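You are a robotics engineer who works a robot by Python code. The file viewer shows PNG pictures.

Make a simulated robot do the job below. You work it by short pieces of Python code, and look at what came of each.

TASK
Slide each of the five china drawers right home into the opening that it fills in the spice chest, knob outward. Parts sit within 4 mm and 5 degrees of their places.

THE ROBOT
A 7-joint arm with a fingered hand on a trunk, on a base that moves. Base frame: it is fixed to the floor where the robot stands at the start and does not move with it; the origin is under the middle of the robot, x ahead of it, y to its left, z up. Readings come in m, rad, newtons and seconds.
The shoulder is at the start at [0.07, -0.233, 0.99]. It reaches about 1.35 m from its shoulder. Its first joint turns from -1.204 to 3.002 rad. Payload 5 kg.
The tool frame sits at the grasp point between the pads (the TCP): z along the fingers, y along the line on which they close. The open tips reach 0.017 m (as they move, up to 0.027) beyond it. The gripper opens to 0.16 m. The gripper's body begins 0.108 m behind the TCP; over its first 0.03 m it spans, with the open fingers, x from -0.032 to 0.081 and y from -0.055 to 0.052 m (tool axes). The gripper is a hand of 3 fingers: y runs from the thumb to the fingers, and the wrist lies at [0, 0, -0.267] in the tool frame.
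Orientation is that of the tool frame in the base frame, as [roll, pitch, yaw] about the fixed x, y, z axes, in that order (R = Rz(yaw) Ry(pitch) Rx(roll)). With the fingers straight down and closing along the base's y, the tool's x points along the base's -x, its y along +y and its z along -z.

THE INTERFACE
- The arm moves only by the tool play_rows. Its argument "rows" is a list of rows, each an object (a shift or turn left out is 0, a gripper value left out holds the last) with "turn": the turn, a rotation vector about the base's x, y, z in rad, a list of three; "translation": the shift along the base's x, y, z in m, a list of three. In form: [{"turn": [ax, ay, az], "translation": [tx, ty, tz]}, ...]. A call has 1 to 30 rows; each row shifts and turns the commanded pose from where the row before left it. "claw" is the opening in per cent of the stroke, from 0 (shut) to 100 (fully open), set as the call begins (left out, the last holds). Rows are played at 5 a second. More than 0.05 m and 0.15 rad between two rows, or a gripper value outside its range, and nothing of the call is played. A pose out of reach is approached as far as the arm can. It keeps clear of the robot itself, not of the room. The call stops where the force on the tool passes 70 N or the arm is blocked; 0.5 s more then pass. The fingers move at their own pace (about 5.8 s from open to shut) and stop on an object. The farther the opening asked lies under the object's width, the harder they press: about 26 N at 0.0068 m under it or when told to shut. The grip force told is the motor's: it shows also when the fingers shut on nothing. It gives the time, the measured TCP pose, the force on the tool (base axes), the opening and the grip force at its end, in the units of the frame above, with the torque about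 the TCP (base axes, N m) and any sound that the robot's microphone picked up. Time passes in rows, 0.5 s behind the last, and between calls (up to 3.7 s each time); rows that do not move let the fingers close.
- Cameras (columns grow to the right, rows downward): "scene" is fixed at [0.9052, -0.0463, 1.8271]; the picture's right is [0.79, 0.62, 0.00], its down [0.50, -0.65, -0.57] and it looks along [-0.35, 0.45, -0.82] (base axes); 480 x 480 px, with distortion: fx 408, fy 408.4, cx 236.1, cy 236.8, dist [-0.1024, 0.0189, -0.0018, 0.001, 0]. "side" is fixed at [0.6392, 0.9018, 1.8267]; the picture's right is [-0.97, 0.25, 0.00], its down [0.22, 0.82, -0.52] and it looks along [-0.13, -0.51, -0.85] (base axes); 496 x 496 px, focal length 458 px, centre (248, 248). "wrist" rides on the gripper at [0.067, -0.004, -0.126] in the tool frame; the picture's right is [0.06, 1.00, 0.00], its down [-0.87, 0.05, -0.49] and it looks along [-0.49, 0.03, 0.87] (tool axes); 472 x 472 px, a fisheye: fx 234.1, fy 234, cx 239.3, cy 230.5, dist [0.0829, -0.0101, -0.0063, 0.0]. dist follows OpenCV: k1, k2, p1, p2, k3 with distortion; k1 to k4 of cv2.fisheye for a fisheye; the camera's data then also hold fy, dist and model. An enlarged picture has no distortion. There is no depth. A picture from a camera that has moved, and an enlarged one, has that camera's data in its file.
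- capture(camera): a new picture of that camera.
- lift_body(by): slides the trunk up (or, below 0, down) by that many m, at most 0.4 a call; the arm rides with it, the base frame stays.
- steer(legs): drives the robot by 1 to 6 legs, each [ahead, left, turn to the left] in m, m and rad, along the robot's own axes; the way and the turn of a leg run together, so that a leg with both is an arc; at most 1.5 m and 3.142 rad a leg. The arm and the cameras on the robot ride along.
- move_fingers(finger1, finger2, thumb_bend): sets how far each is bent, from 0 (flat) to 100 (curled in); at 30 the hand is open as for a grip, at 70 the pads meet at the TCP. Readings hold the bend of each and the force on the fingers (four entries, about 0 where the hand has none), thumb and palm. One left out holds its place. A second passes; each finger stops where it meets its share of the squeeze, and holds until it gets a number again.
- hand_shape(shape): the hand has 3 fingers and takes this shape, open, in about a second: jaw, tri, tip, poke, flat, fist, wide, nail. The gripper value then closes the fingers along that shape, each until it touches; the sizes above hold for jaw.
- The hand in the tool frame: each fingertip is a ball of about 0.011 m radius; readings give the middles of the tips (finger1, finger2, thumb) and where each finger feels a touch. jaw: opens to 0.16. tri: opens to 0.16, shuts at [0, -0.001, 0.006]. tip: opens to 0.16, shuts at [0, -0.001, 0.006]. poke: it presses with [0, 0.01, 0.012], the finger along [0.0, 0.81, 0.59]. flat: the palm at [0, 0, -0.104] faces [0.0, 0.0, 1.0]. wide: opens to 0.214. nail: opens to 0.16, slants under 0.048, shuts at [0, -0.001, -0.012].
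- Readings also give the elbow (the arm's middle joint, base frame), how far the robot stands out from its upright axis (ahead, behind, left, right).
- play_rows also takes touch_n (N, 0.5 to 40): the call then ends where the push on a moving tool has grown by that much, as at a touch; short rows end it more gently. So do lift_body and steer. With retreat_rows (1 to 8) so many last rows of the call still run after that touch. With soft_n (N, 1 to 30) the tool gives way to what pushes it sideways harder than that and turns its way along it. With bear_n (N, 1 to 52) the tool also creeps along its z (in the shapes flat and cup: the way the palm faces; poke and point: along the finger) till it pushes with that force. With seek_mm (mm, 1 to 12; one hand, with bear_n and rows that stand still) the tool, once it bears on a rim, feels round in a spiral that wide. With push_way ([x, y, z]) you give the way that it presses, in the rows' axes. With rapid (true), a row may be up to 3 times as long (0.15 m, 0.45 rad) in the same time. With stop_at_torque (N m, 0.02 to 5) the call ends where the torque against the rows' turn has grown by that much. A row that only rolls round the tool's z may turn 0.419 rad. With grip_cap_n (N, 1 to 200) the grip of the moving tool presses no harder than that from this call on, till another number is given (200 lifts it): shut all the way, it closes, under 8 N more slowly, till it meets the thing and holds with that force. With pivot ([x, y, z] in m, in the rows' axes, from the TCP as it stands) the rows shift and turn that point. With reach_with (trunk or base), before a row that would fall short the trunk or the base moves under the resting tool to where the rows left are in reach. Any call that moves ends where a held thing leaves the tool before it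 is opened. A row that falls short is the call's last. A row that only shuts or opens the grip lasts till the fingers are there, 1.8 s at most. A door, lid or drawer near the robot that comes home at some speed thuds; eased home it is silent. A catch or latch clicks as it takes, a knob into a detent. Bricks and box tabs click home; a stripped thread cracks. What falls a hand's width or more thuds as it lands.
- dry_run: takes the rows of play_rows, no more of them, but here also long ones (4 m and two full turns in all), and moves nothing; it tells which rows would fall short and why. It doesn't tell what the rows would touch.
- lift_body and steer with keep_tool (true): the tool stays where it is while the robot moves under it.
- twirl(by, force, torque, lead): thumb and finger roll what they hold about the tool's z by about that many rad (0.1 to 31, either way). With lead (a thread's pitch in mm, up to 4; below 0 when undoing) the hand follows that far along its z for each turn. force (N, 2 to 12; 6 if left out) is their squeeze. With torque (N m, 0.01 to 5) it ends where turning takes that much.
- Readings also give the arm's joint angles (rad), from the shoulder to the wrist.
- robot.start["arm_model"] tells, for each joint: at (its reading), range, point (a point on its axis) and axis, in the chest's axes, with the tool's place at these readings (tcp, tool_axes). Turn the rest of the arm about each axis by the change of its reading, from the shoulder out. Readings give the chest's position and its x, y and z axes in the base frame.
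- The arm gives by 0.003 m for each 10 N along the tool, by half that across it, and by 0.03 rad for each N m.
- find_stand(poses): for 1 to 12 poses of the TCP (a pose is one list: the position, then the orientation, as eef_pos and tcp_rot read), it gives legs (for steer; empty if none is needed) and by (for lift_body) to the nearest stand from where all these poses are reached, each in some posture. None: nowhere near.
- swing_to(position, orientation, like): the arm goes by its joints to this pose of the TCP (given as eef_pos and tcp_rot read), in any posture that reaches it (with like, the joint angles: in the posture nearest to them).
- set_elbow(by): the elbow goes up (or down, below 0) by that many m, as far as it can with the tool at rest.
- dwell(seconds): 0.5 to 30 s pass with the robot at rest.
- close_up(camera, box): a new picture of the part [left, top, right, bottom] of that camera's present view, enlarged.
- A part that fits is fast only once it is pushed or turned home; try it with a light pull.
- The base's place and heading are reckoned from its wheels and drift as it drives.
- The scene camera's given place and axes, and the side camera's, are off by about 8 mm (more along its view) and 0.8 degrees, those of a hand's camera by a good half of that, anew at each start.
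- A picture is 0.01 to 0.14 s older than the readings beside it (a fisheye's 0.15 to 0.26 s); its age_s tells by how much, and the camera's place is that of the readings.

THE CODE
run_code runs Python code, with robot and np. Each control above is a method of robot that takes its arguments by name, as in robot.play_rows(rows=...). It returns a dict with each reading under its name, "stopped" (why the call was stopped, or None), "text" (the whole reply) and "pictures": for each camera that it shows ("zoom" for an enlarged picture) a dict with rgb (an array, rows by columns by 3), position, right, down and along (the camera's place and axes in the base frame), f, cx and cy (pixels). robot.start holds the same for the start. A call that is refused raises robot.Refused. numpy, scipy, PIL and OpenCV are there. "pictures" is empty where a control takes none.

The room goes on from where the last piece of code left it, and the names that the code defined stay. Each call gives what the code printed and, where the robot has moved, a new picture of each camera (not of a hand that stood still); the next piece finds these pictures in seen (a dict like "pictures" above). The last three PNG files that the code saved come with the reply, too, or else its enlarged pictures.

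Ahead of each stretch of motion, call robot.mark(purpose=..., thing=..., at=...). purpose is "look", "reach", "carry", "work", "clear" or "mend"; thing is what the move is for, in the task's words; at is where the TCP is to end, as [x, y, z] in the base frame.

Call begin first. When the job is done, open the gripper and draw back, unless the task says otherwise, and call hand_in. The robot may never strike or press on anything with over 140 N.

Request:
begin()

```text
The code runs in /workdir/runs/start0.
t: 0.0
eef_pos: [0.1997, 0.4373, 1.3184]
tcp_rot: [3.14, 0.0, -3.141]
force: [-0.2, -0.1, -0.7]
moment: [0.01, -0.03, -0.03]
gripper_width: 0.16
finger_force: 0.1
shape: jaw
bend: [30.0, 30.0, 30.0]
finger forces: [0.0, 0.0, 0.1, 0.0, 0.0, 0.0]
fingertips: [[0.015, 0.0896, 0.0076], [-0.0151, 0.0899, 0.0071], [-0.0001, -0.0921, 0.005]]
joint angles: [2.957, -0.293, -1.784, 1.176, 1.049, 1.71, -2.302]
elbow: [0.173, -0.036, 1.5092]
trunk travel left (down, up): [-0.38, 0.56]
robot x, y, heading: [-0.0009, -0.001, 0.004]
stands out: [0.339, 0.28, 0.539, 0.319]
chest position: [0.0017, 0.0007, 0.9886]
chest axes: [[1.0, 0.0, -0.0016], [0.0, 1.0, -0.0004], [0.0016, 0.0004, 1.0]]
at 0 s; pictures: scene, wrist, side
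```

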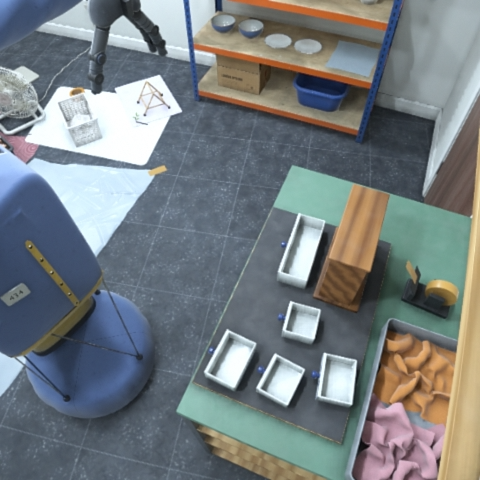

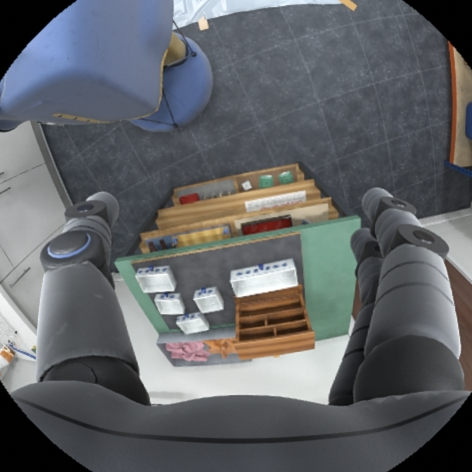

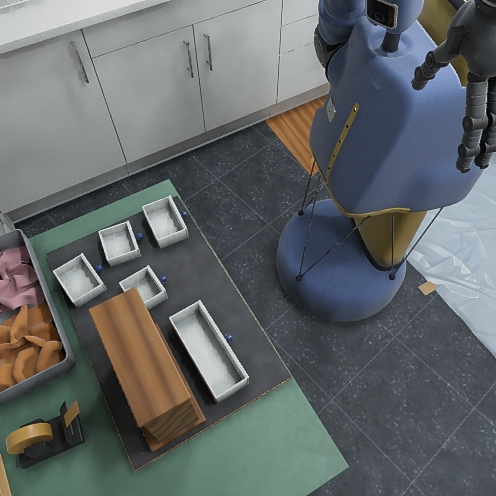

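```python
from PIL import Image
import cv2, json
print(robot.start.keys())
for k,p in robot.start['pictures'].items():
    print(k,{a:(b if a!='rgb' else b.shape) for a,b in p.items()})
print(robot.start['arm_model'])
z1=robot.close_up(camera='scene',box=[190,170,430,410])
z2=robot.close_up(camera='side',box=[30,180,310,460])
z3=robot.close_up(camera='wrist',box=[210,240,340,370])
for z in (z1,z2,z3):
    print({a:(b if a!='rgb' else b.shape) for a,b in z['pictures']['zoom'].items()})
```

```text
dict_keys(['stopped', 'text', 't', 'eef_pos', 'tcp_rot', 'force', 'moment', 'gripper_width', 'finger_force', 'shape', 'bend', 'finger forces', 'fingertips', 'joint angles', 'elbow', 'trunk travel left (down, up)', 'robot x, y, heading', 'stands out', 'chest position', 'chest axes', 'pictures', 'arm_model'])
scene {'position': array([ 0.9052, -0.0463,  1.8271]), 'right': array([0.7885, 0.6151, 0.    ]), 'down': array([ 0.5034, -0.6453, -0.5747]), 'along': array([-0.3534,  0.4531, -0.8184]), 'f': 408.0, 'cx': 236.1, 'cy': 236.8, 'fy': 408.4, 'dist': array([-0.1024,  0.0189, -0.0018,  0.001 ,  0.    ]), 'model': 'radial', 'age_s': 0.087, 'rgb': (480, 480, 3)}
wrist {'position': array([0.1345, 0.4329, 1.4461]), 'right': array([-0.0612,  0.9982,  0.0015]), 'down': array([0.8702, 0.0526, 0.4899]), 'along': array([ 0.4889,  0.0312, -0.8717]), 'f': 234.1, 'cx': 239.3, 'cy': 230.5, 'fy': 234.0, 'dist': array([ 0.0829, -0.0101, -0.0063,  0.    ]), 'model': 'fisheye', 'age_s': 0.242, 'rgb': (472, 472, 3)}
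side {'position': array([0.6392, 0.9018, 1.8267]), 'right': array([-0.9674,  0.2533,  0.    ]), 'down': array([ 0.2156,  0.8237, -0.5245]), 'along': array([-0.1328, -0.5074, -0.8514]), 'f': 457.5, 'cx': 248.0, 'cy': 248.0, 'age_s': 0.064, 'rgb': (496, 496, 3)}
{'at': [2.95711, -0.29269, -1.7832, 1.17688, 1.04807, 1.7099, -2.30244], 'range': [[-1.15192, 2.96706], [-0.40143, 2.56563], [-2.56563, 2.56563], [0.03491, 2.51327], [-1.46608, 1.46608], [-2.00713, 2.00713], [-3.00197, 3.00197]], 'point': [[0.0684, -0.1456, 0.0006], [0.0684, -0.2336, 0.0006], [0.0977, -0.185, 0.1592], [0.1721, -0.0365, 0.5175], [0.2654, 0.3736, 0.5846], [0.1959, 0.4359, 0.5976], [0.196, 0.4359, 0.5426]], 'axis': [[0.0, -1.0, -0.0004], [0.9833, 0.0001, -0.1818], [0.1741, 0.2881, 0.9416], [-0.9723, 0.2019, 0.118], [0.1009, -0.0932, 0.9905], [-0.6682, -0.744, -0.002], [0.0023, 0.0005, -1.0]], 'slides': [False, False, False, False, False, False, False], 'tcp': [0.1965, 0.436, 0.3308], 'tool_axes': [[-1.0, 0.0, -0.0023], [0.0, 1.0, 0.0005], [0.0023, 0.0005, -1.0]]}
{'position': array([ 0.9052, -0.0463,  1.8271]), 'right': array([0.7885, 0.6151, 0.    ]), 'down': array([ 0.5034, -0.6453, -0.5747]), 'along': array([-0.3534,  0.4531, -0.8184]), 'f': 785.3, 'cx': 90.7, 'cy': 131.4, 'age_s': 0.087, 'rgb': (480, 480, 3)}
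{'position': array([0.6392, 0.9018, 1.8267]), 'right': array([-0.9674,  0.2533,  0.    ]), 'down': array([ 0.2156,  0.8237, -0.5245]), 'along': array([-0.1328, -0.5074, -0.8514]), 'f': 810.4, 'cx': 386.2, 'cy': 120.5, 'age_s': 0.064, 'rgb': (496, 496, 3)}
{'position': array([0.1345, 0.4329, 1.4461]), 'right': array([-0.0612,  0.9982,  0.0015]), 'down': array([0.8702, 0.0526, 0.4899]), 'along': array([ 0.4889,  0.0312, -0.8717]), 'f': 722.0, 'cx': 105.0, 'cy': -29.5, 'age_s': 0.242, 'rgb': (472, 472, 3)}
at 0 s; pictures: 002_zoom.png, 003_zoom.png, 004_zoom.png
```

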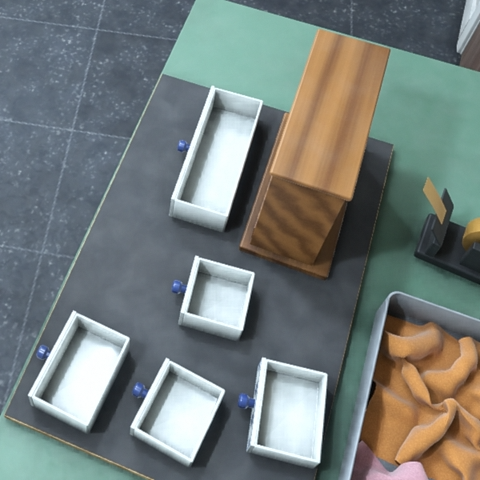

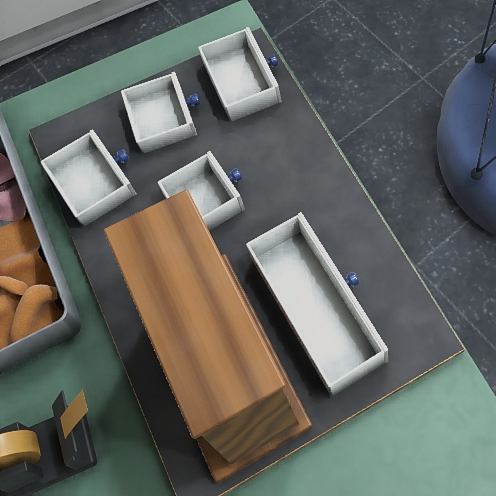

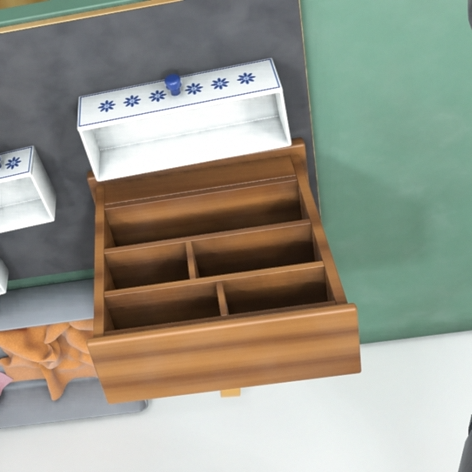

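```python
Z={}
def zoom(name,cam,box):
    z=robot.close_up(camera=cam,box=box)['pictures']['zoom']
    Z[name]=z
    return z
def show(p,fn,scale=2,pts=None,lines=None,grid=True,gamma=1.0):
    im=p['rgb'].copy()
    if gamma!=1: im=(255*(im/255.)**gamma).astype(np.uint8)
    im=cv2.resize(im,None,fx=scale,fy=scale,interpolation=cv2.INTER_CUBIC)
    if lines is not None:
        for a,b,*c in lines:
            S=np.linspace(0,1,12)[:,None]
            q=(proj(p,a*(1-S)+b*S)+0.5)*scale-0.5
            cv2.polylines(im,[np.round(q*16).astype(np.int32)],False,c[0] if c else (255,0,0),1,cv2.LINE_AA,4)
    if pts is not None:
        for q in (proj(p,np.array(pts))+0.5)*scale-0.5:
            cv2.circle(im,(int(round(q[0])),int(round(q[1]))),3,(255,0,255),1)
    Image.fromarray(im).save(fn)
def camR(p): return np.array([p['right'],p['down'],p['along']])
def proj(p,P):
    P=np.atleast_2d(P)
    c=(P-p['position'])@camR(p).T
    x=c[:,0]/c[:,2];y=c[:,1]/c[:,2]
    m=p.get('model')
    if m=='fisheye':
        k=p['dist'];rr=np.hypot(c[:,0],c[:,1]);th=np.arctan2(rr,c[:,2])
        td=th*(1+k[0]*th**2+k[1]*th**4+k[2]*th**6+k[3]*th**8)
        x=td*c[:,0]/rr;y=td*c[:,1]/rr
    elif m=='radial':
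        k1,k2,p1,p2,k3=p['dist'];r2=x*x+y*y;d=1+k1*r2+k2*r2**2+k3*r2**3
        x,y=x*d+2*p1*x*y+p2*(r2+2*x*x),y*d+p1*(r2+2*y*y)+2*p2*x*y
    return np.c_[p['f']*x+p['cx'],p.get('fy',p['f'])*y+p['cy']]
def ray(p,uv):
    u,v=uv
    x=(u-p['cx'])/p['f'];y=(v-p['cy'])/p.get('fy',p['f'])
    m=p.get('model')
    if m=='fisheye':
        k=p['dist'];td=np.hypot(x,y);th=td
        for i in range(30): th=td/(1+k[0]*th**2+k[1]*th**4+k[2]*th**6+k[3]*th**8)
        d=np.array([np.sin(th)*x/td,np.sin(th)*y/td,np.cos(th)])
    elif m=='radial':
        q=cv2.undistortPoints(np.array([[[x,y]]],float),np.eye(3),p['dist'])[0,0]; d=np.array([q[0],q[1],1])
    else: d=np.array([x,y,1.])
    d=d@camR(p); return d/np.linalg.norm(d)
def tri(obs):
    A=np.zeros((3,3));b=np.zeros(3)
    for p,uv in obs:
        d=ray(p,uv);M=np.eye(3)-np.outer(d,d);A+=M;b+=M@p['position']
    X=np.linalg.solve(A,b)
    return X,[np.linalg.norm(np.cross(X-p['position'],ray(p,uv))) for p,uv in obs]
def onz(p,uv,z):
    d=ray(p,uv);return p['position']+d*(z-p['position'][2])/d[2]
np.set_printoptions(precision=4,suppress=True,linewidth=160)
zoom('scA','scene',[250,200,350,300]); show(Z['scA'],'scA.png')
zoom('scCh','scene',[285,180,420,315]); show(Z['scCh'],'scCh.png')
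zoom('wCh','wrist',[225,275,320,370]); show(Z['wCh'],'wCh.png')
```

```text
at 0 s; pictures: scA.png, scCh.png, wCh.png
```

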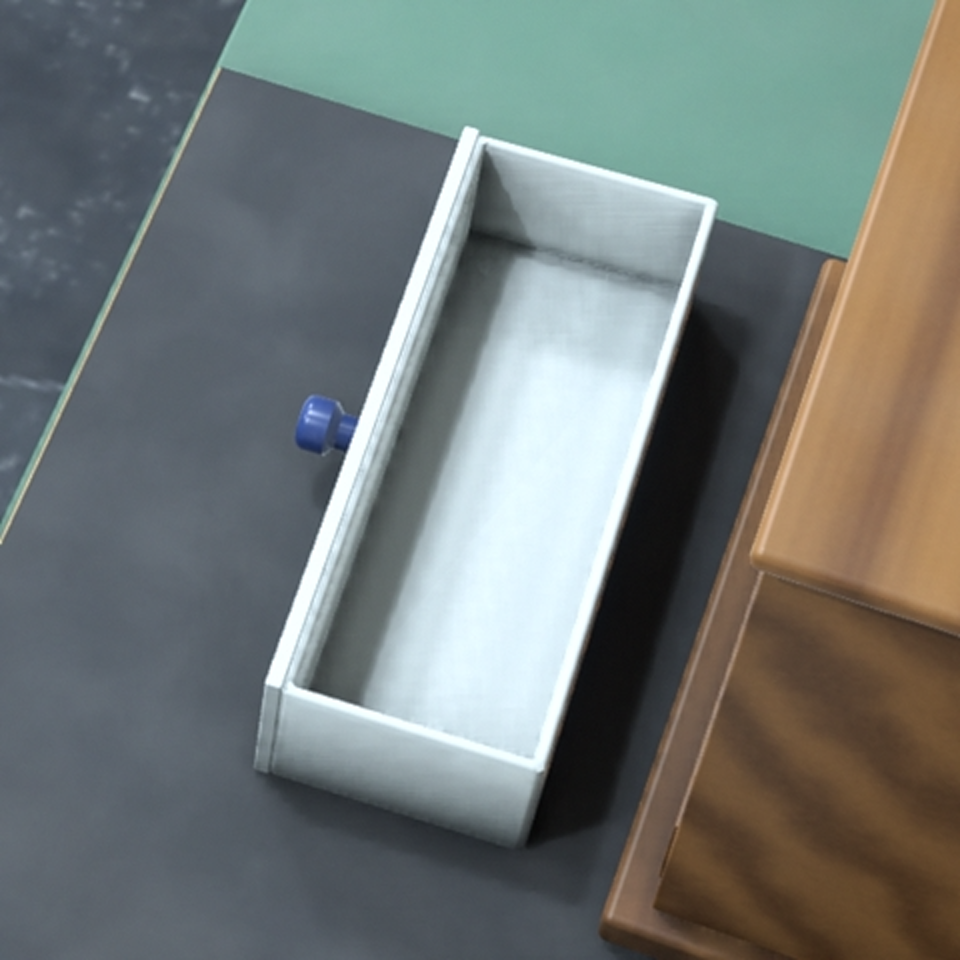

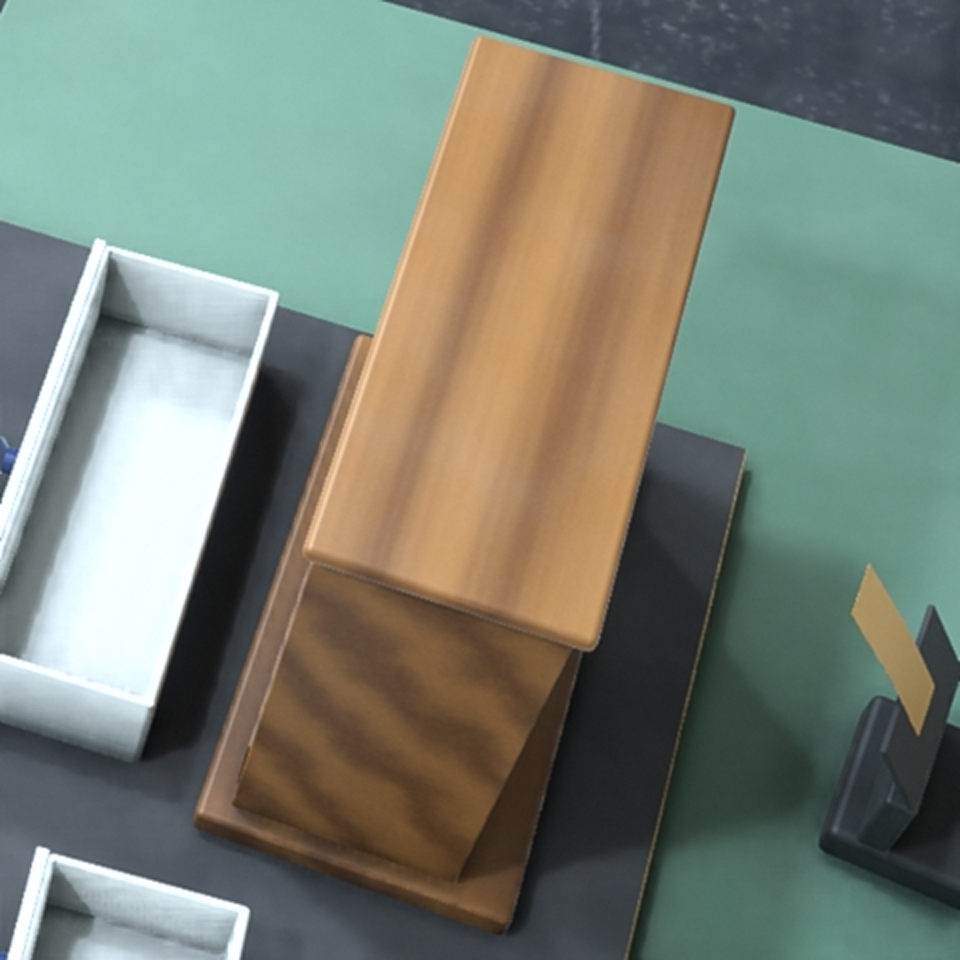

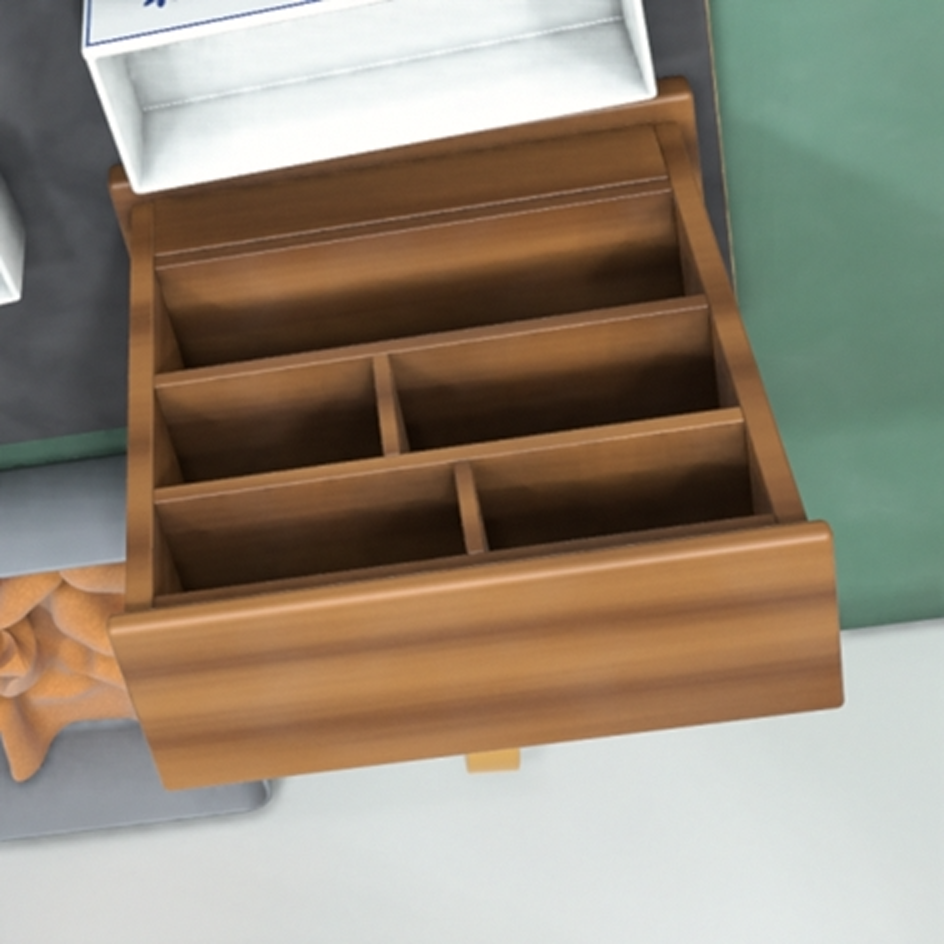

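```python
zoom('siA','side',[155,295,270,410]); show(Z['siA'],'siA.png')
zoom('siCh','side',[55,280,245,470]); show(Z['siCh'],'siCh.png')
zoom('wA','wrist',[222,235,307,320]); show(Z['wA'],'wA.png')
```

```text
at 0 s; pictures: siA.png, siCh.png, wA.png
```

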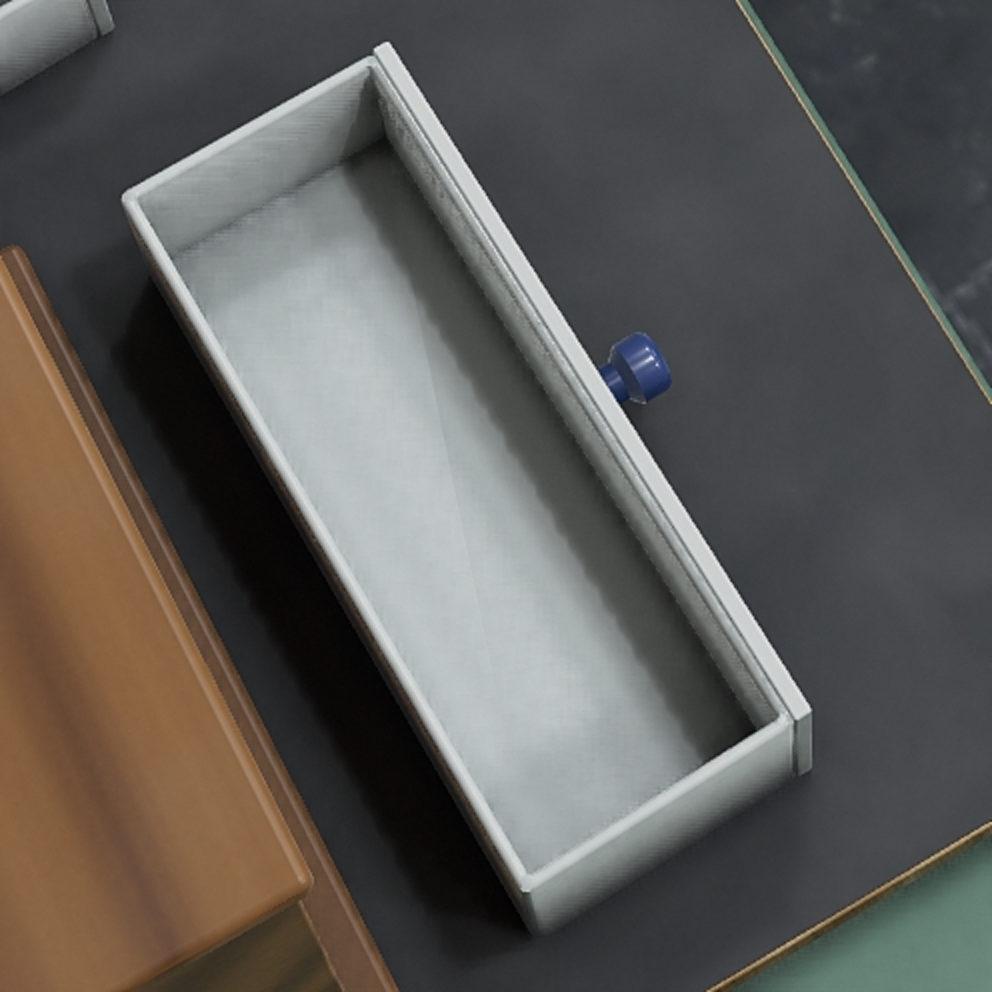

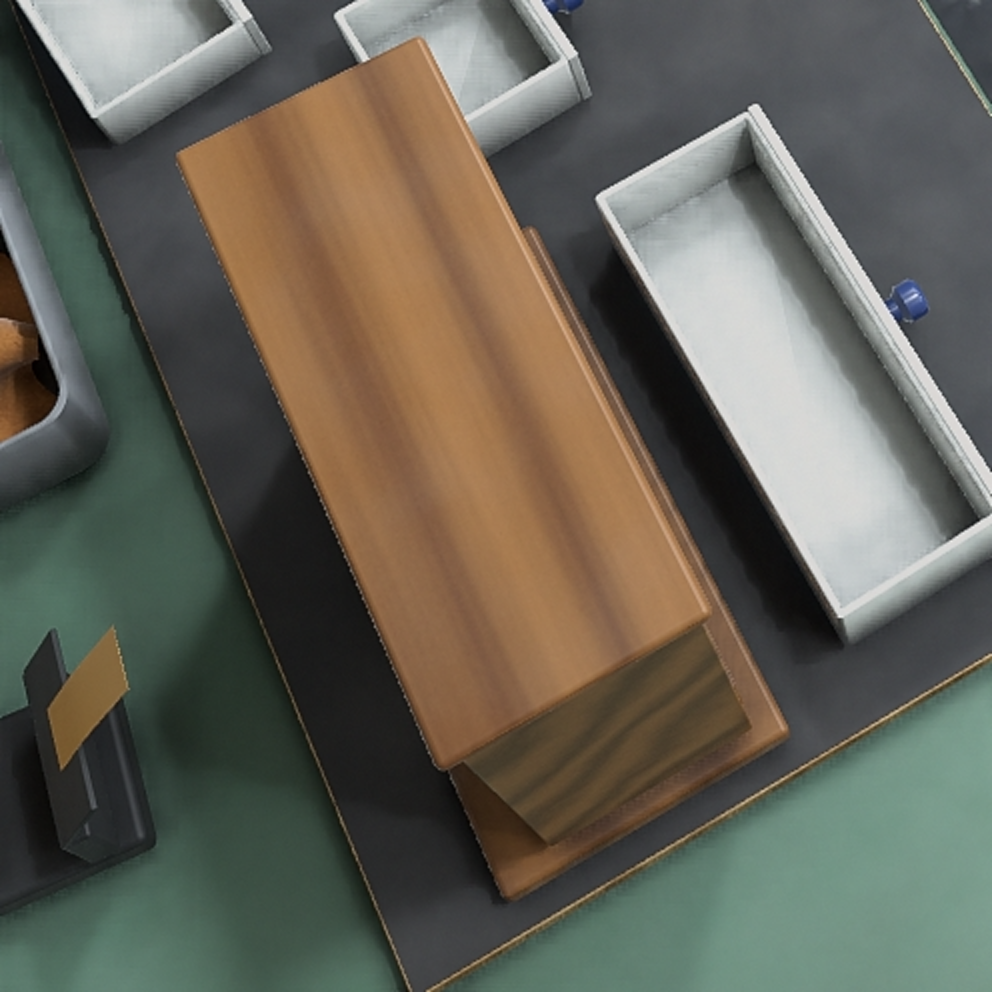

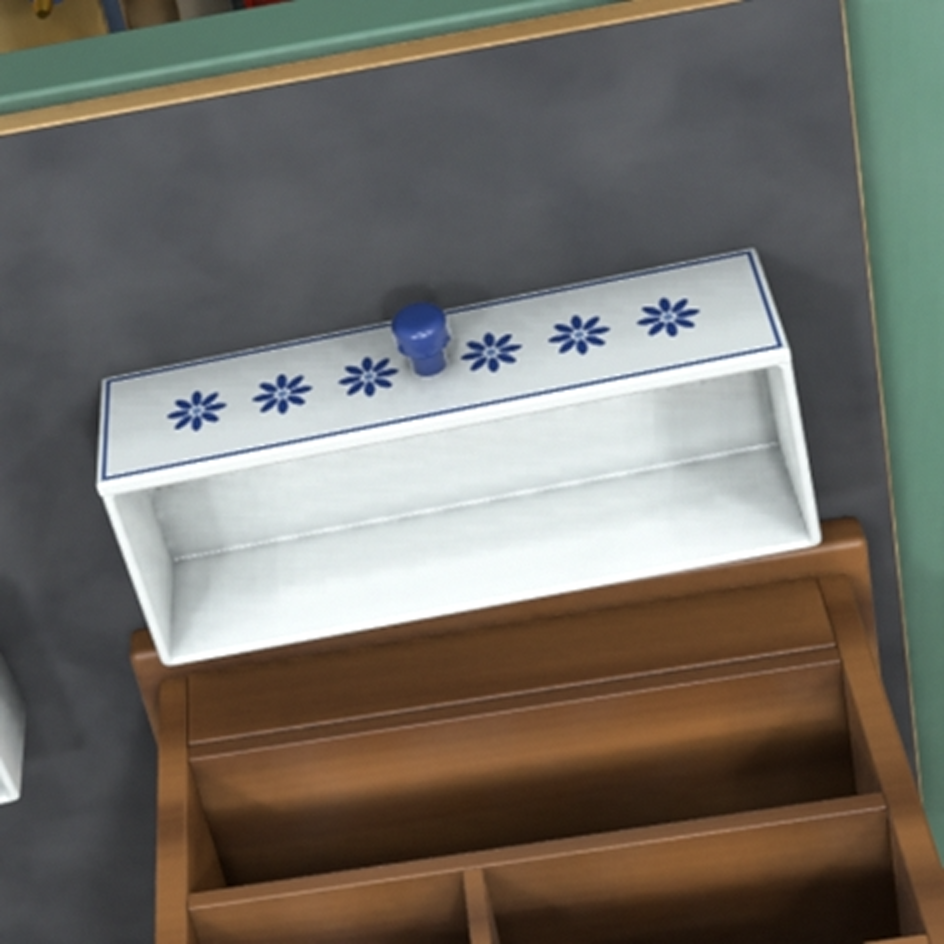

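```python
zoom('scS','scene',[195,270,365,440]); show(Z['scS'],'scS.png')
zoom('siS','side',[45,175,195,325]); show(Z['siS'],'siS.png')
zoom('wS','wrist',[128,245,228,345]); show(Z['wS'],'wS.png')
```

```text
at 0 s; pictures: scS.png, siS.png, wS.png
```

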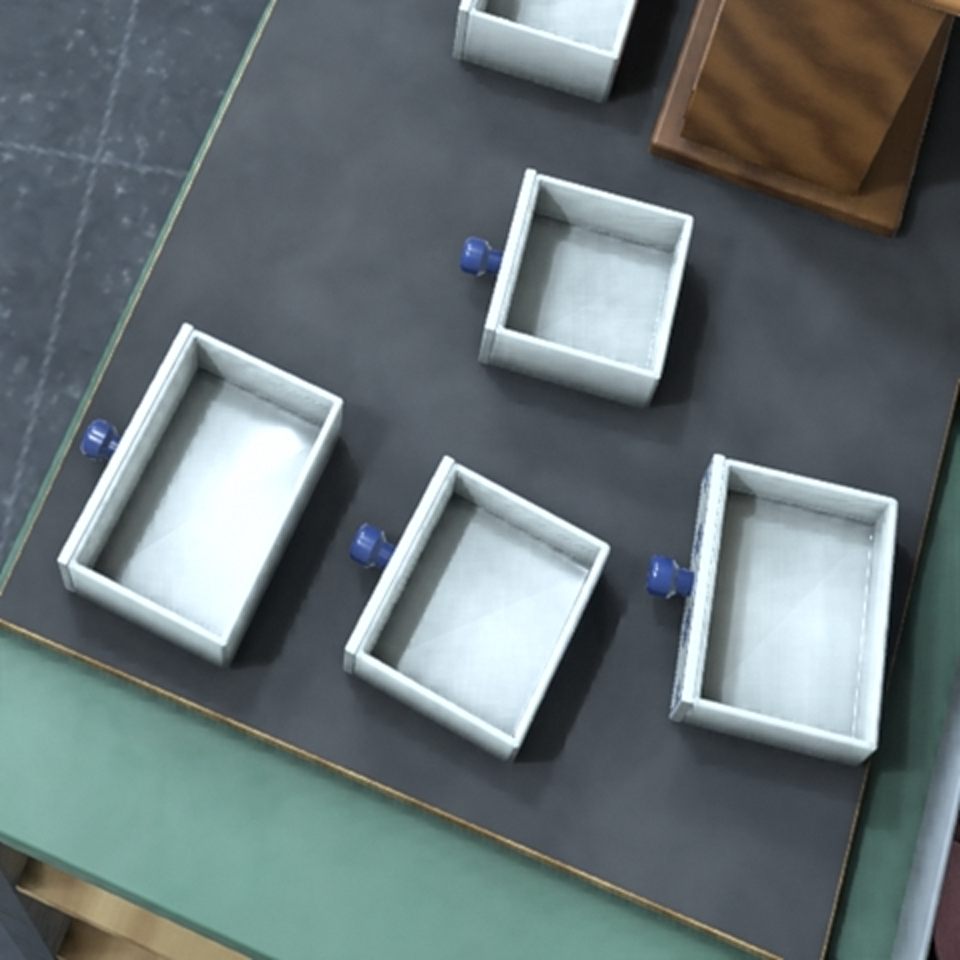

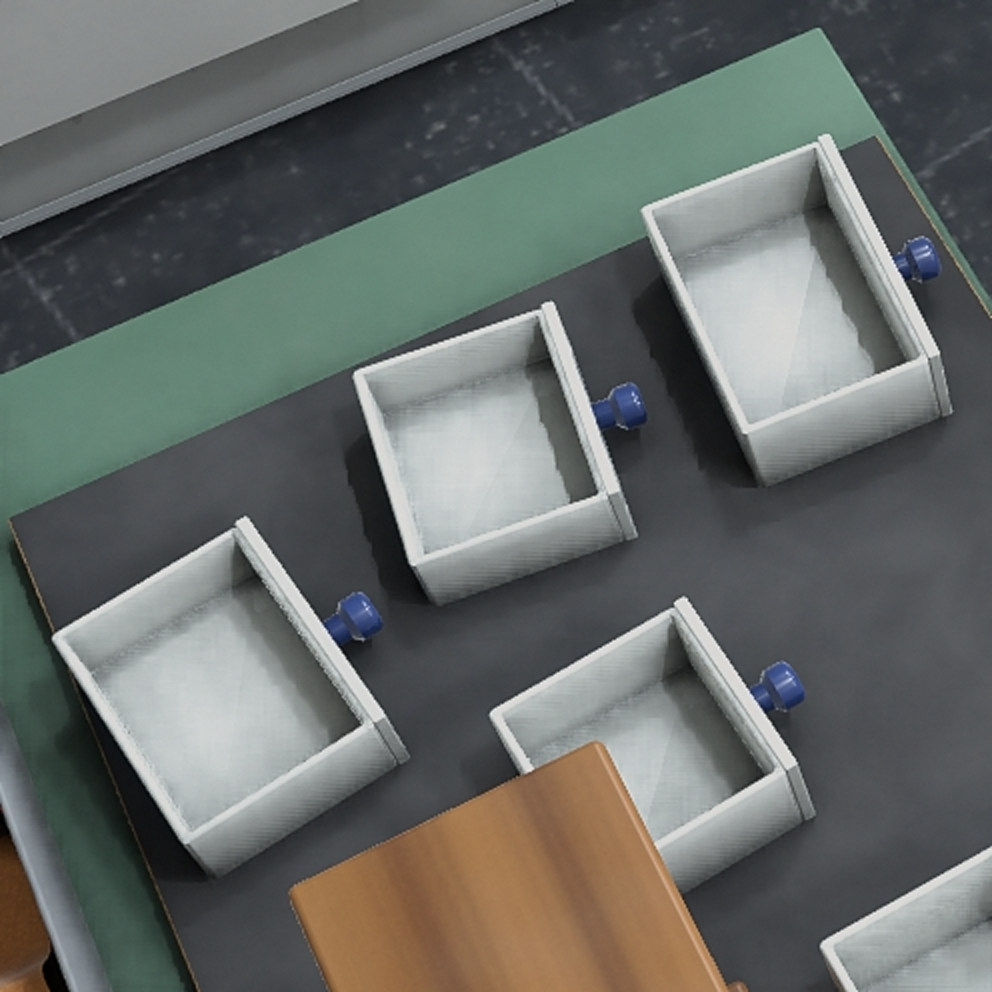

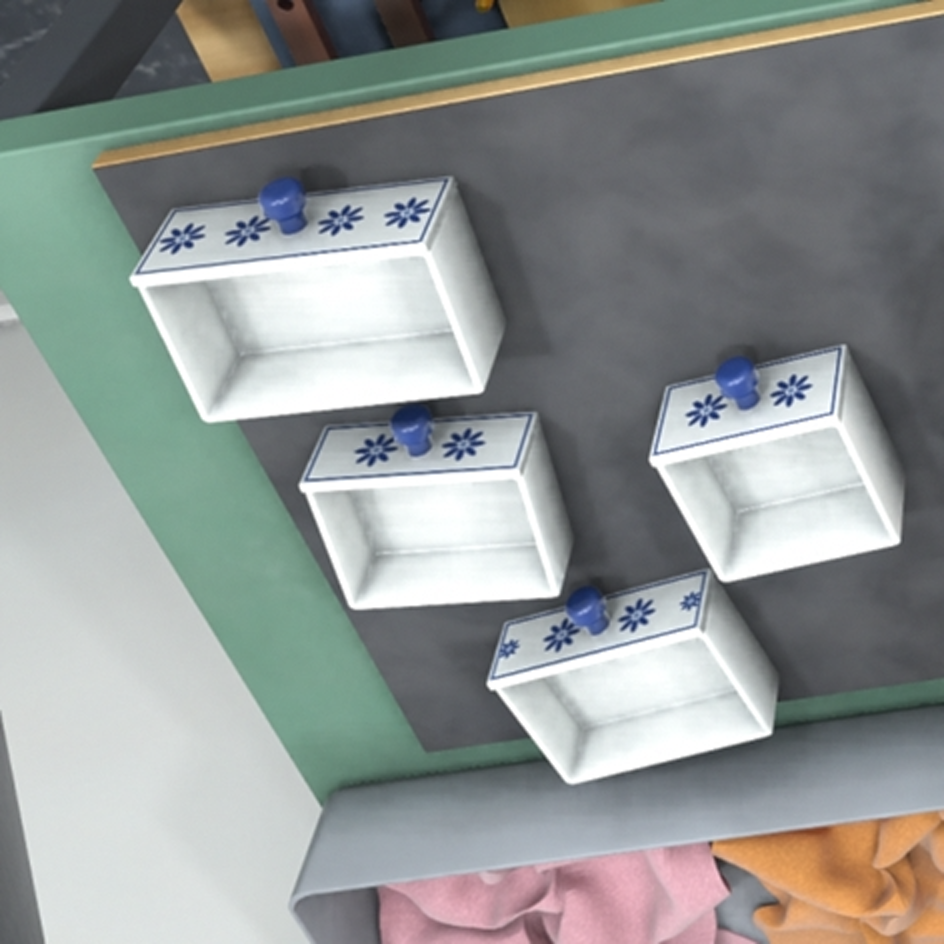

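```python
from scipy.optimize import least_squares
from scipy.spatial.transform import Rotation as Rot
def h(u,v,s=2): return ((u+.5)/s-.5,(v+.5)/s-.5)
OBS={
'A_FL':[('scA',465,127),('siA',811,708),('wA',788,350)],
'A_FR':[('scA',266,682),('siA',388,41),('wA',97,486)],
'A_BL':[('scA',717,203),('siA',526,892),('wA',822,544)],
'A_BR':[('scA',543,770),('siA',122,196),('wA',164,666)],
'A_FRb':[('scA',255,768),('wA',102,378)],
'A_FLb':[('siA',811,768),('wA',755,247)],
'T_FL':[('scCh',478,37),('siCh',709,612),('wCh',830,530)],
'T_FR':[('scCh',304,551),('siCh',422,36),('wCh',109,624)],
'T_BL':[('scCh',736,108),('siCh',440,766),('wCh',844,706)],
'T_BR':[('scCh',596,645),('siCh',176,154),('wCh',166,789)],
'B_FL':[('scS',186,324),('siS',939,353),('wS',427,243)],
'B_FR':[('scS',58,560),('siS',829,134),('wS',130,277)],
'B_BL':[('scS',343,401),('siS',745,434),('wS',484,392)],
'B_BR':[('scS',225,645),('siS',641,209),('wS',206,422)],
'B_FLb':[('siS',951,412),('wS',454,176)],
'C_FL':[('scS',446,456),('siS',619,487),('wS',521,470)],
'C_FR':[('scS',344,650),('siS',553,301),('wS',299,484)],
'C_BL':[('scS',610,547),('siS',414,566),('wS',560,596)],
'C_BR':[('scS',518,746),('siS',353,373),('wS',351,610)],
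'C_FLb':[('siS',637,535),('wS',537,411)],
'D_FL':[('scS',715,454),('siS',383,712),('wS',702,627)],
'D_FR':[('scS',681,702),('siS',245,516),('wS',486,683)],
'D_BL':[('scS',897,499),('siS',187,843),('wS',773,735)],
'D_BR':[('scS',877,749),('siS',52,637),('wS',570,784)],
'D_FLb':[('siS',409,758),('wS',709,569)],
'E_FL':[('scS',527,169),('siS',796,764),('wS',838,415)],
'E_FR':[('scS',485,327),('siS',684,597),('wS',649,458)],
'E_BL':[('scS',693,217),('wS',900,545)],
'E_BR':[('scS',660,377),('siS',490,713),('wS',723,583)],
'E_FLb':[('siS',816,814),('wS',846,344)],
'E_FRb':[('scS',479,360),('wS',666,385)],
'M_FR':[('siS',877,137),('wS',94,167)],
'M_BR':[('siS',10,521),('wS',425,752)],
}
for k,o in OBS.items():
    X,e=tri([(Z[n],h(u,v)) for n,u,v in o]); print(k,X,np.round(np.array(e)*1000,1))
def adj(p,d):
    q=dict(p); R=camR(p)
    q['position']=p['position']+d[:3]@R
    Rn=Rot.from_rotvec(d[3:6]).as_matrix().T@R
    q['right'],q['down'],q['along']=Rn
    return q
def ci(n): return 0 if n.startswith('sc') else 1 if n.startswith('si') else 2
keys=list(OBS)
X0=np.array([tri([(Z[n],h(u,v)) for n,u,v in OBS[k]])[0] for k in keys])
sig=np.array([[.005,.005,.008,.008,.008,.008]]*2+[[.003,.003,.004,.005,.005,.005]])
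def res(x):
    D=x[:18].reshape(3,6);X=x[18:].reshape(-1,3);r=[]
    for i,k in enumerate(keys):
        for n,u,v in OBS[k]:
            r+=list((proj(adj(Z[n],D[ci(n)]),X[i])[0]-h(u,v))/0.8)
    return np.r_[r,(D/sig).ravel()]
s=least_squares(res,np.r_[np.zeros(18),X0.ravel()])
Dc=s.x[:18].reshape(3,6);XP=dict(zip(keys,s.x[18:].reshape(-1,3)))
print(Dc,np.sqrt(np.mean(s.fun**2)))
for k in keys: print(k,XP[k])
for d in 'ABCDET':
    f=XP[d+'_FL']-XP[d+'_FR'];b=XP[d+'_BL']-XP[d+'_BR']
    print(d,'front w',np.linalg.norm(f),'back w',np.linalg.norm(b),'depth',np.linalg.norm(XP[d+'_BL']+XP[d+'_BR']-XP[d+'_FL']-XP[d+'_FR'])/2,'yaw',np.degrees(np.arctan2(-f[0],f[1])),np.degrees(np.arctan2(-b[0],b[1])))
```

```text
A_FL [0.5793 0.645  0.8824] [16.9 10.3 10. ]
A_FR [0.6424 0.4453 0.8816] [16.7 10.3 10.1]
A_BL [0.6554 0.6692 0.8801] [16.9 11.1  9.2]
A_BR [0.7182 0.4698 0.8796] [17.2 11.  10. ]
A_FRb [0.65   0.447  0.8259] [13. 13.]
A_FLb [0.5714 0.6392 0.8297] [3.9 3.9]
T_FL [0.6941 0.6965 1.0407] [15.3 10.2  8.4]
T_FR [0.7575 0.4627 1.0383] [14.9 10.2  8.1]
T_BL [0.7853 0.7215 1.0425] [15.8 11.5  7.4]
T_BR [0.8497 0.4877 1.0403] [15.3 11.3  7.6]
B_FL [0.6343 0.2382 0.8715] [16.8 10.   9.9]
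B_FR [0.6572 0.1219 0.8713] [16.7  9.9 10.2]
B_BL [0.7122 0.2536 0.8698] [16.7 10.7  9.8]
B_BR [0.7355 0.1383 0.8695] [16.7 10.3  9.8]
B_FLb [0.6257 0.2334 0.8321] [4.4 4.4]
C_FL [0.7619 0.2627 0.8649] [17.1 11.   8.9]
C_FR [0.7756 0.1688 0.8635] [16.6 10.8  9.5]
C_BL [0.8407 0.2743 0.8623] [17.  11.8  9.1]
C_BR [0.8545 0.1817 0.8625] [17.1 11.3  9.8]
C_FLb [0.7525 0.2584 0.8324] [4.4 4.4]
D_FL [0.8559 0.3359 0.8653] [17.1 11.2  8.4]
D_FR [0.8988 0.2375 0.8641] [16.8 11.4  9. ]
D_BL [0.9287 0.3678 0.8641] [17.5 12.5  8.6]
D_BR [0.9715 0.2709 0.8629] [17.6 12.3  8.8]
D_FLb [0.8464 0.3315 0.8326] [5.1 5.1]
E_FL [0.7153 0.3973 0.8726] [16.5 10.3  9.5]
E_FR [0.7438 0.3196 0.8725] [16.7 10.3  9.9]
E_BL [0.799  0.4255 0.8683] [11.7 11.7]
E_BR [0.8184 0.3484 0.8716] [17.3 11.5  9.5]
E_FLb [0.706  0.3921 0.8321] [4.5 4.5]
E_FRb [0.7516 0.3204 0.8273] [12.9 12.9]
M_FR [0.6296 0.0904 0.832 ] [4.8 4.8]
M_BR [0.985  0.1892 0.832 ] [5.7 5.7]
[[-0.006   0.0011 -0.0009 -0.0056 -0.0137  0.0036]
 [ 0.0003 -0.0005 -0.0051 -0.0012 -0.0085 -0.0003]
 [ 0.0013  0.0011  0.0023  0.0022  0.003   0.0002]] 0.4692237480206126
A_FL [0.5767 0.6404 0.8755]
A_FR [0.6413 0.4399 0.8749]
A_BL [0.6531 0.6651 0.873 ]
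A_BR [0.7175 0.4649 0.8726]
A_FRb [0.6413 0.44   0.8241]
A_FLb [0.5772 0.6411 0.824 ]
T_FL [0.6915 0.6928 1.0345]
T_FR [0.7567 0.4583 1.0328]
T_BL [0.7831 0.7186 1.0361]
T_BR [0.8494 0.484  1.0345]
B_FL [0.6346 0.2312 0.8649]
B_FR [0.6584 0.114  0.8649]
B_BL [0.7128 0.2471 0.8631]
B_BR [0.737 0.131 0.863]
B_FLb [0.6347 0.2308 0.8229]
C_FL [0.7628 0.2565 0.8581]
C_FR [0.7771 0.162  0.8568]
C_BL [0.842  0.2686 0.8552]
C_BR [0.8565 0.1754 0.8556]
C_FLb [0.763  0.2562 0.8233]
D_FL [0.857  0.3307 0.8583]
D_FR [0.9008 0.2318 0.8569]
D_BL [0.93   0.3633 0.8565]
D_BR [0.9738 0.2659 0.8555]
D_FLb [0.8577 0.3305 0.8237]
E_FL [0.7152 0.3919 0.8657]
E_FR [0.7443 0.3138 0.8657]
E_BL [0.7901 0.4194 0.8652]
E_BR [0.8191 0.3432 0.8645]
E_FLb [0.7149 0.3918 0.8241]
E_FRb [0.7438 0.3142 0.8238]
M_FR [0.6398 0.085  0.8212]
M_BR [0.9998 0.186  0.8216]
A front w 0.21063611324811102 back w 0.2102871200205847 depth 0.08022231444774114 yaw 17.857377907744052 17.834893475151585
B front w 0.11964101752317427 back w 0.11856992722793641 depth 0.08017700653003426 yaw 11.473075781004644 11.73802123856909
C front w 0.09564293691287708 back w 0.09433347236438265 depth 0.0803783696063173 yaw 8.63792393538558 8.862867741725061
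D front w 0.10812295742999939 back w 0.10682761119537118 depth 0.08027023660818366 yaw 23.898919224657476 24.22033298967478
E front w 0.08328890260699344 back w 0.08159743058311424 depth 0.08008989780815287 yaw 20.45161558913823 20.809101572478635
T front w 0.2433868384747677 back w 0.243751926503248 depth 0.09569739979020409 yaw 15.526978056681932 15.766138749904613
at 0 s; pictures: none, as the robot has not moved
```

```python
zoom('scH','scene',[70,0,180,110]); show(Z['scH'],'scH.png',gamma=0.7)
zoom('siH','side',[316,0,496,180]); show(Z['siH'],'siH.png',gamma=0.7)
show(robot.start['pictures']['wrist'],'w0.png',gamma=0.8)
```

```text
at 0 s; pictures: scH.png, siH.png, w0.png
```

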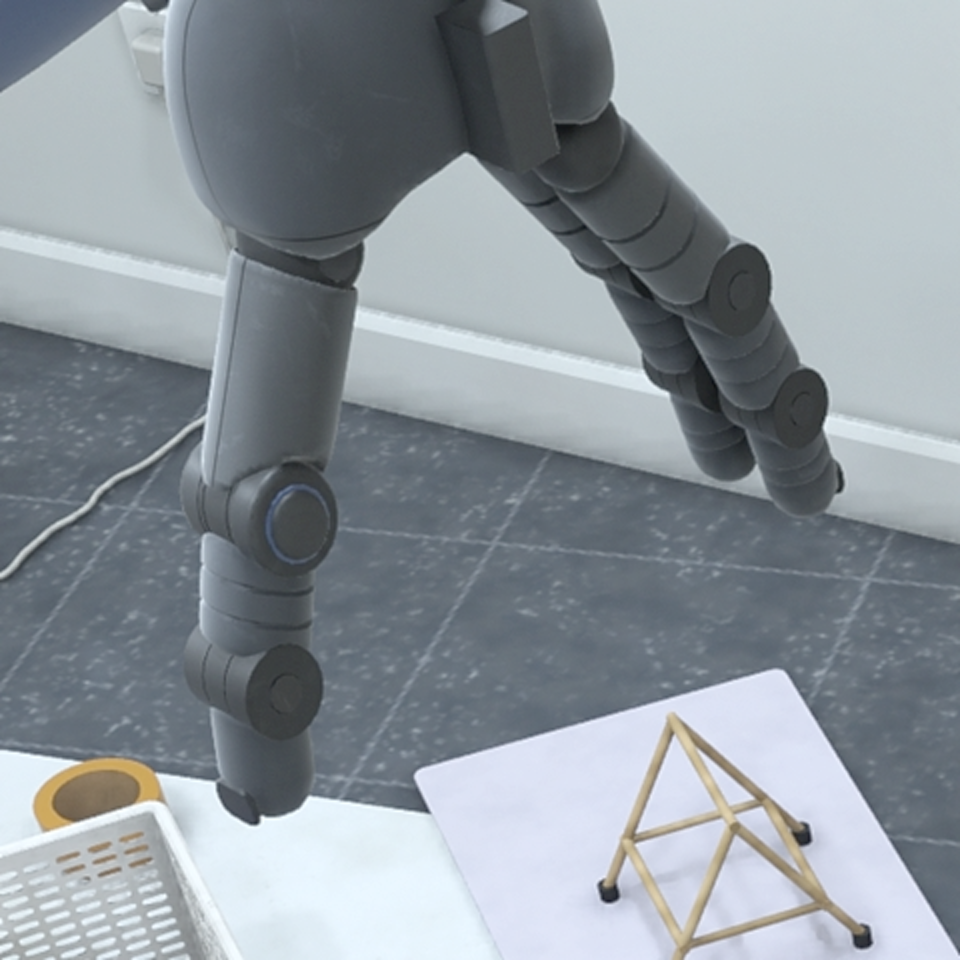

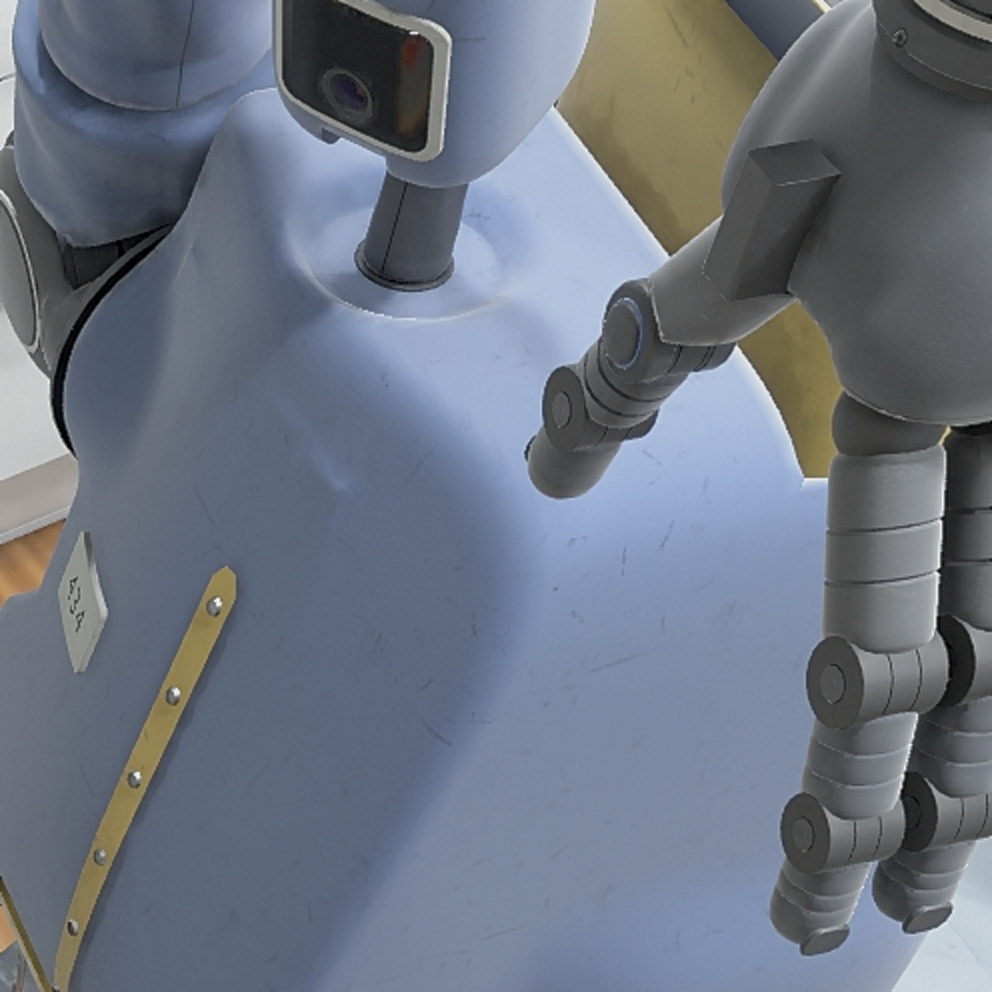

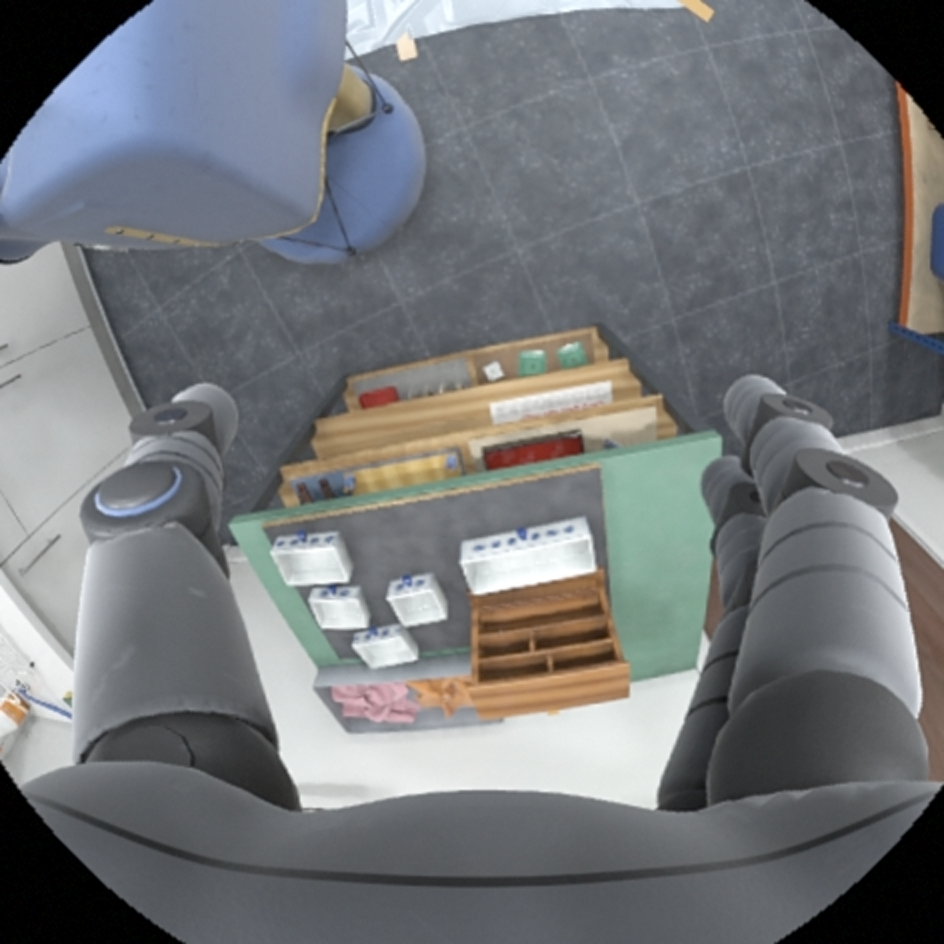

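```python
def ZA(n): return adj(Z[n],Dc[ci(n)])
def Rof(r): return Rot.from_euler('xyz',r['tcp_rot']).as_matrix()
st=robot.start; R0=Rof(st); p0=np.array(st['eef_pos'])
for nm,a,b in [('fPIP',(741,291),(832,683)),('fDIP',(801,408),(803,832)),('ftip',(799,480),(810,910)),('tPIP',(301,524),(622,333)),('tDIP',(286,693),(561,410)),('ttip',(266,772),(565,462)),('fMCP',(575,145),(888,425))]:
    X,e=tri([(ZA('scH'),h(*a)),(ZA('siH'),h(*b))]); print(nm,(X-p0)@R0,np.round(e,4))
print('FRb',tri([(ZA('scCh'),h(233,805)),(ZA('wCh'),h(131,206))]))
print('FLb',tri([(ZA('siCh'),h(751,727)),(ZA('wCh'),h(682,122))]))
yawC=np.radians(15.65); U=np.array([np.cos(yawC),np.sin(yawC),0]);V=np.array([-np.sin(yawC),np.cos(yawC),0]);W=np.array([0,0,1.])
RC=np.c_[U,V,W]
for k in ['T_FL','T_FR','T_BL','T_BR','M_FR','M_BR']: print(k,XP[k]@RC)
for n,uv in [('scCh',(233,805)),('scCh',(459,880)),('siCh',(751,727)),('siCh',(548,845))]: print(n,onz(ZA(n),h(*uv),0.835)@RC)
def onu(p,uv,u):
    d=ray(p,uv);return p['position']+d*(u-p['position']@U)/(d@U)
for u in (0.856,0.858):
  print(u)
  for nm,uv in dict(A_br=(155,269),A_bl=(671,190),A_tr=(155,375),A_tl=(704,295),E_br=(155,388),B_bl=(708,306),E_bl=(373,358),B_br=(388,355),E_tr=(155,489),B_tl=(739,408),E_tl=(384,458),B_tr=(400,455),D_br=(155,502),C_bl=(743,420),D_bl=(454,463),C_br=(470,461),D_tr=(155,597),C_tl=(773,514),D_tl=(468,554),C_tr=(486,552)).items():
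    print(nm,onu(ZA('wCh'),h(*uv),u)@RC)
```

```text
fPIP [-0.0268  0.0749 -0.0574] [0.0004 0.0004]
fDIP [-0.0258  0.0894 -0.0184] [0.0005 0.0005]
ftip [-0.0141  0.0944  0.0095] [0.0008 0.0008]
tPIP [-0.0146 -0.0675 -0.0563] [0.0002 0.0002]
tDIP [-0.012  -0.0848 -0.0174] [0.0004 0.0004]
ttip [ 0.0007 -0.0904  0.0081] [0.0006 0.0006]
fMCP [-0.0147  0.0401 -0.1057] [0.0003 0.0003]
FRb (array([0.7593, 0.465 , 0.8391]), [np.float64(0.00034211795005208606), np.float64(0.0003421179500521333)])
FLb (array([0.696 , 0.6905, 0.8416]), [np.float64(0.001188405588229026), np.float64(0.001188405588228644)])
T_FL [0.8528 0.4806 1.0345]
T_FR [0.8523 0.2372 1.0328]
T_BL [0.948  0.4807 1.0361]
T_BR [0.9485 0.237  1.0345]
M_FR [ 0.639  -0.0908  0.8212]
M_BR [ 1.0129 -0.0906  0.8216]
scCh [0.8568 0.2455 0.835 ]
scCh [0.9456 0.2473 0.835 ]
siCh [0.8569 0.4745 0.835 ]
siCh [0.945 0.474 0.835]
0.856
A_br [0.856  0.2532 0.8763]
A_bl [0.856  0.4652 0.8769]
A_tr [0.856  0.253  0.9293]
A_tl [0.856  0.4651 0.9304]
E_br [0.856  0.253  0.9354]
B_bl [0.856  0.4653 0.9356]
E_bl [0.856  0.338  0.9366]
B_br [0.856  0.3438 0.9362]
E_tr [0.856  0.2528 0.9799]
B_tl [0.856  0.4648 0.9812]
E_tl [0.856  0.3375 0.9807]
B_tr [0.856  0.3434 0.9804]
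D_br [0.856  0.2528 0.9853]
C_bl [0.856  0.4648 0.9862]
D_bl [0.856  0.3621 0.9869]
C_br [0.856  0.3679 0.987 ]
D_tr [0.856  0.2527 1.0226]
C_tl [0.856  0.4649 1.0235]
D_tl [0.856  0.3619 1.0228]
C_tr [0.856  0.3681 1.0229]
0.858
A_br [0.858  0.2528 0.8744]
A_bl [0.858  0.4655 0.8751]
A_tr [0.858  0.2526 0.9276]
A_tl [0.858  0.4654 0.9287]
E_br [0.858  0.2526 0.9337]
B_bl [0.858  0.4655 0.934 ]
E_bl [0.858  0.3379 0.9349]
B_br [0.858  0.3437 0.9346]
E_tr [0.858  0.2524 0.9784]
B_tl [0.858  0.465  0.9796]
E_tl [0.858  0.3374 0.9792]
B_tr [0.858  0.3433 0.9789]
D_br [0.858  0.2524 0.9838]
C_bl [0.858  0.4651 0.9847]
D_bl [0.858  0.3621 0.9854]
C_br [0.858  0.3678 0.9855]
D_tr [0.858  0.2523 1.0213]
C_tl [0.858  0.4651 1.0222]
D_tl [0.858  0.3619 1.0214]
C_tr [0.858  0.3681 1.0215]
at 0 s; pictures: none, as the robot has not moved
```

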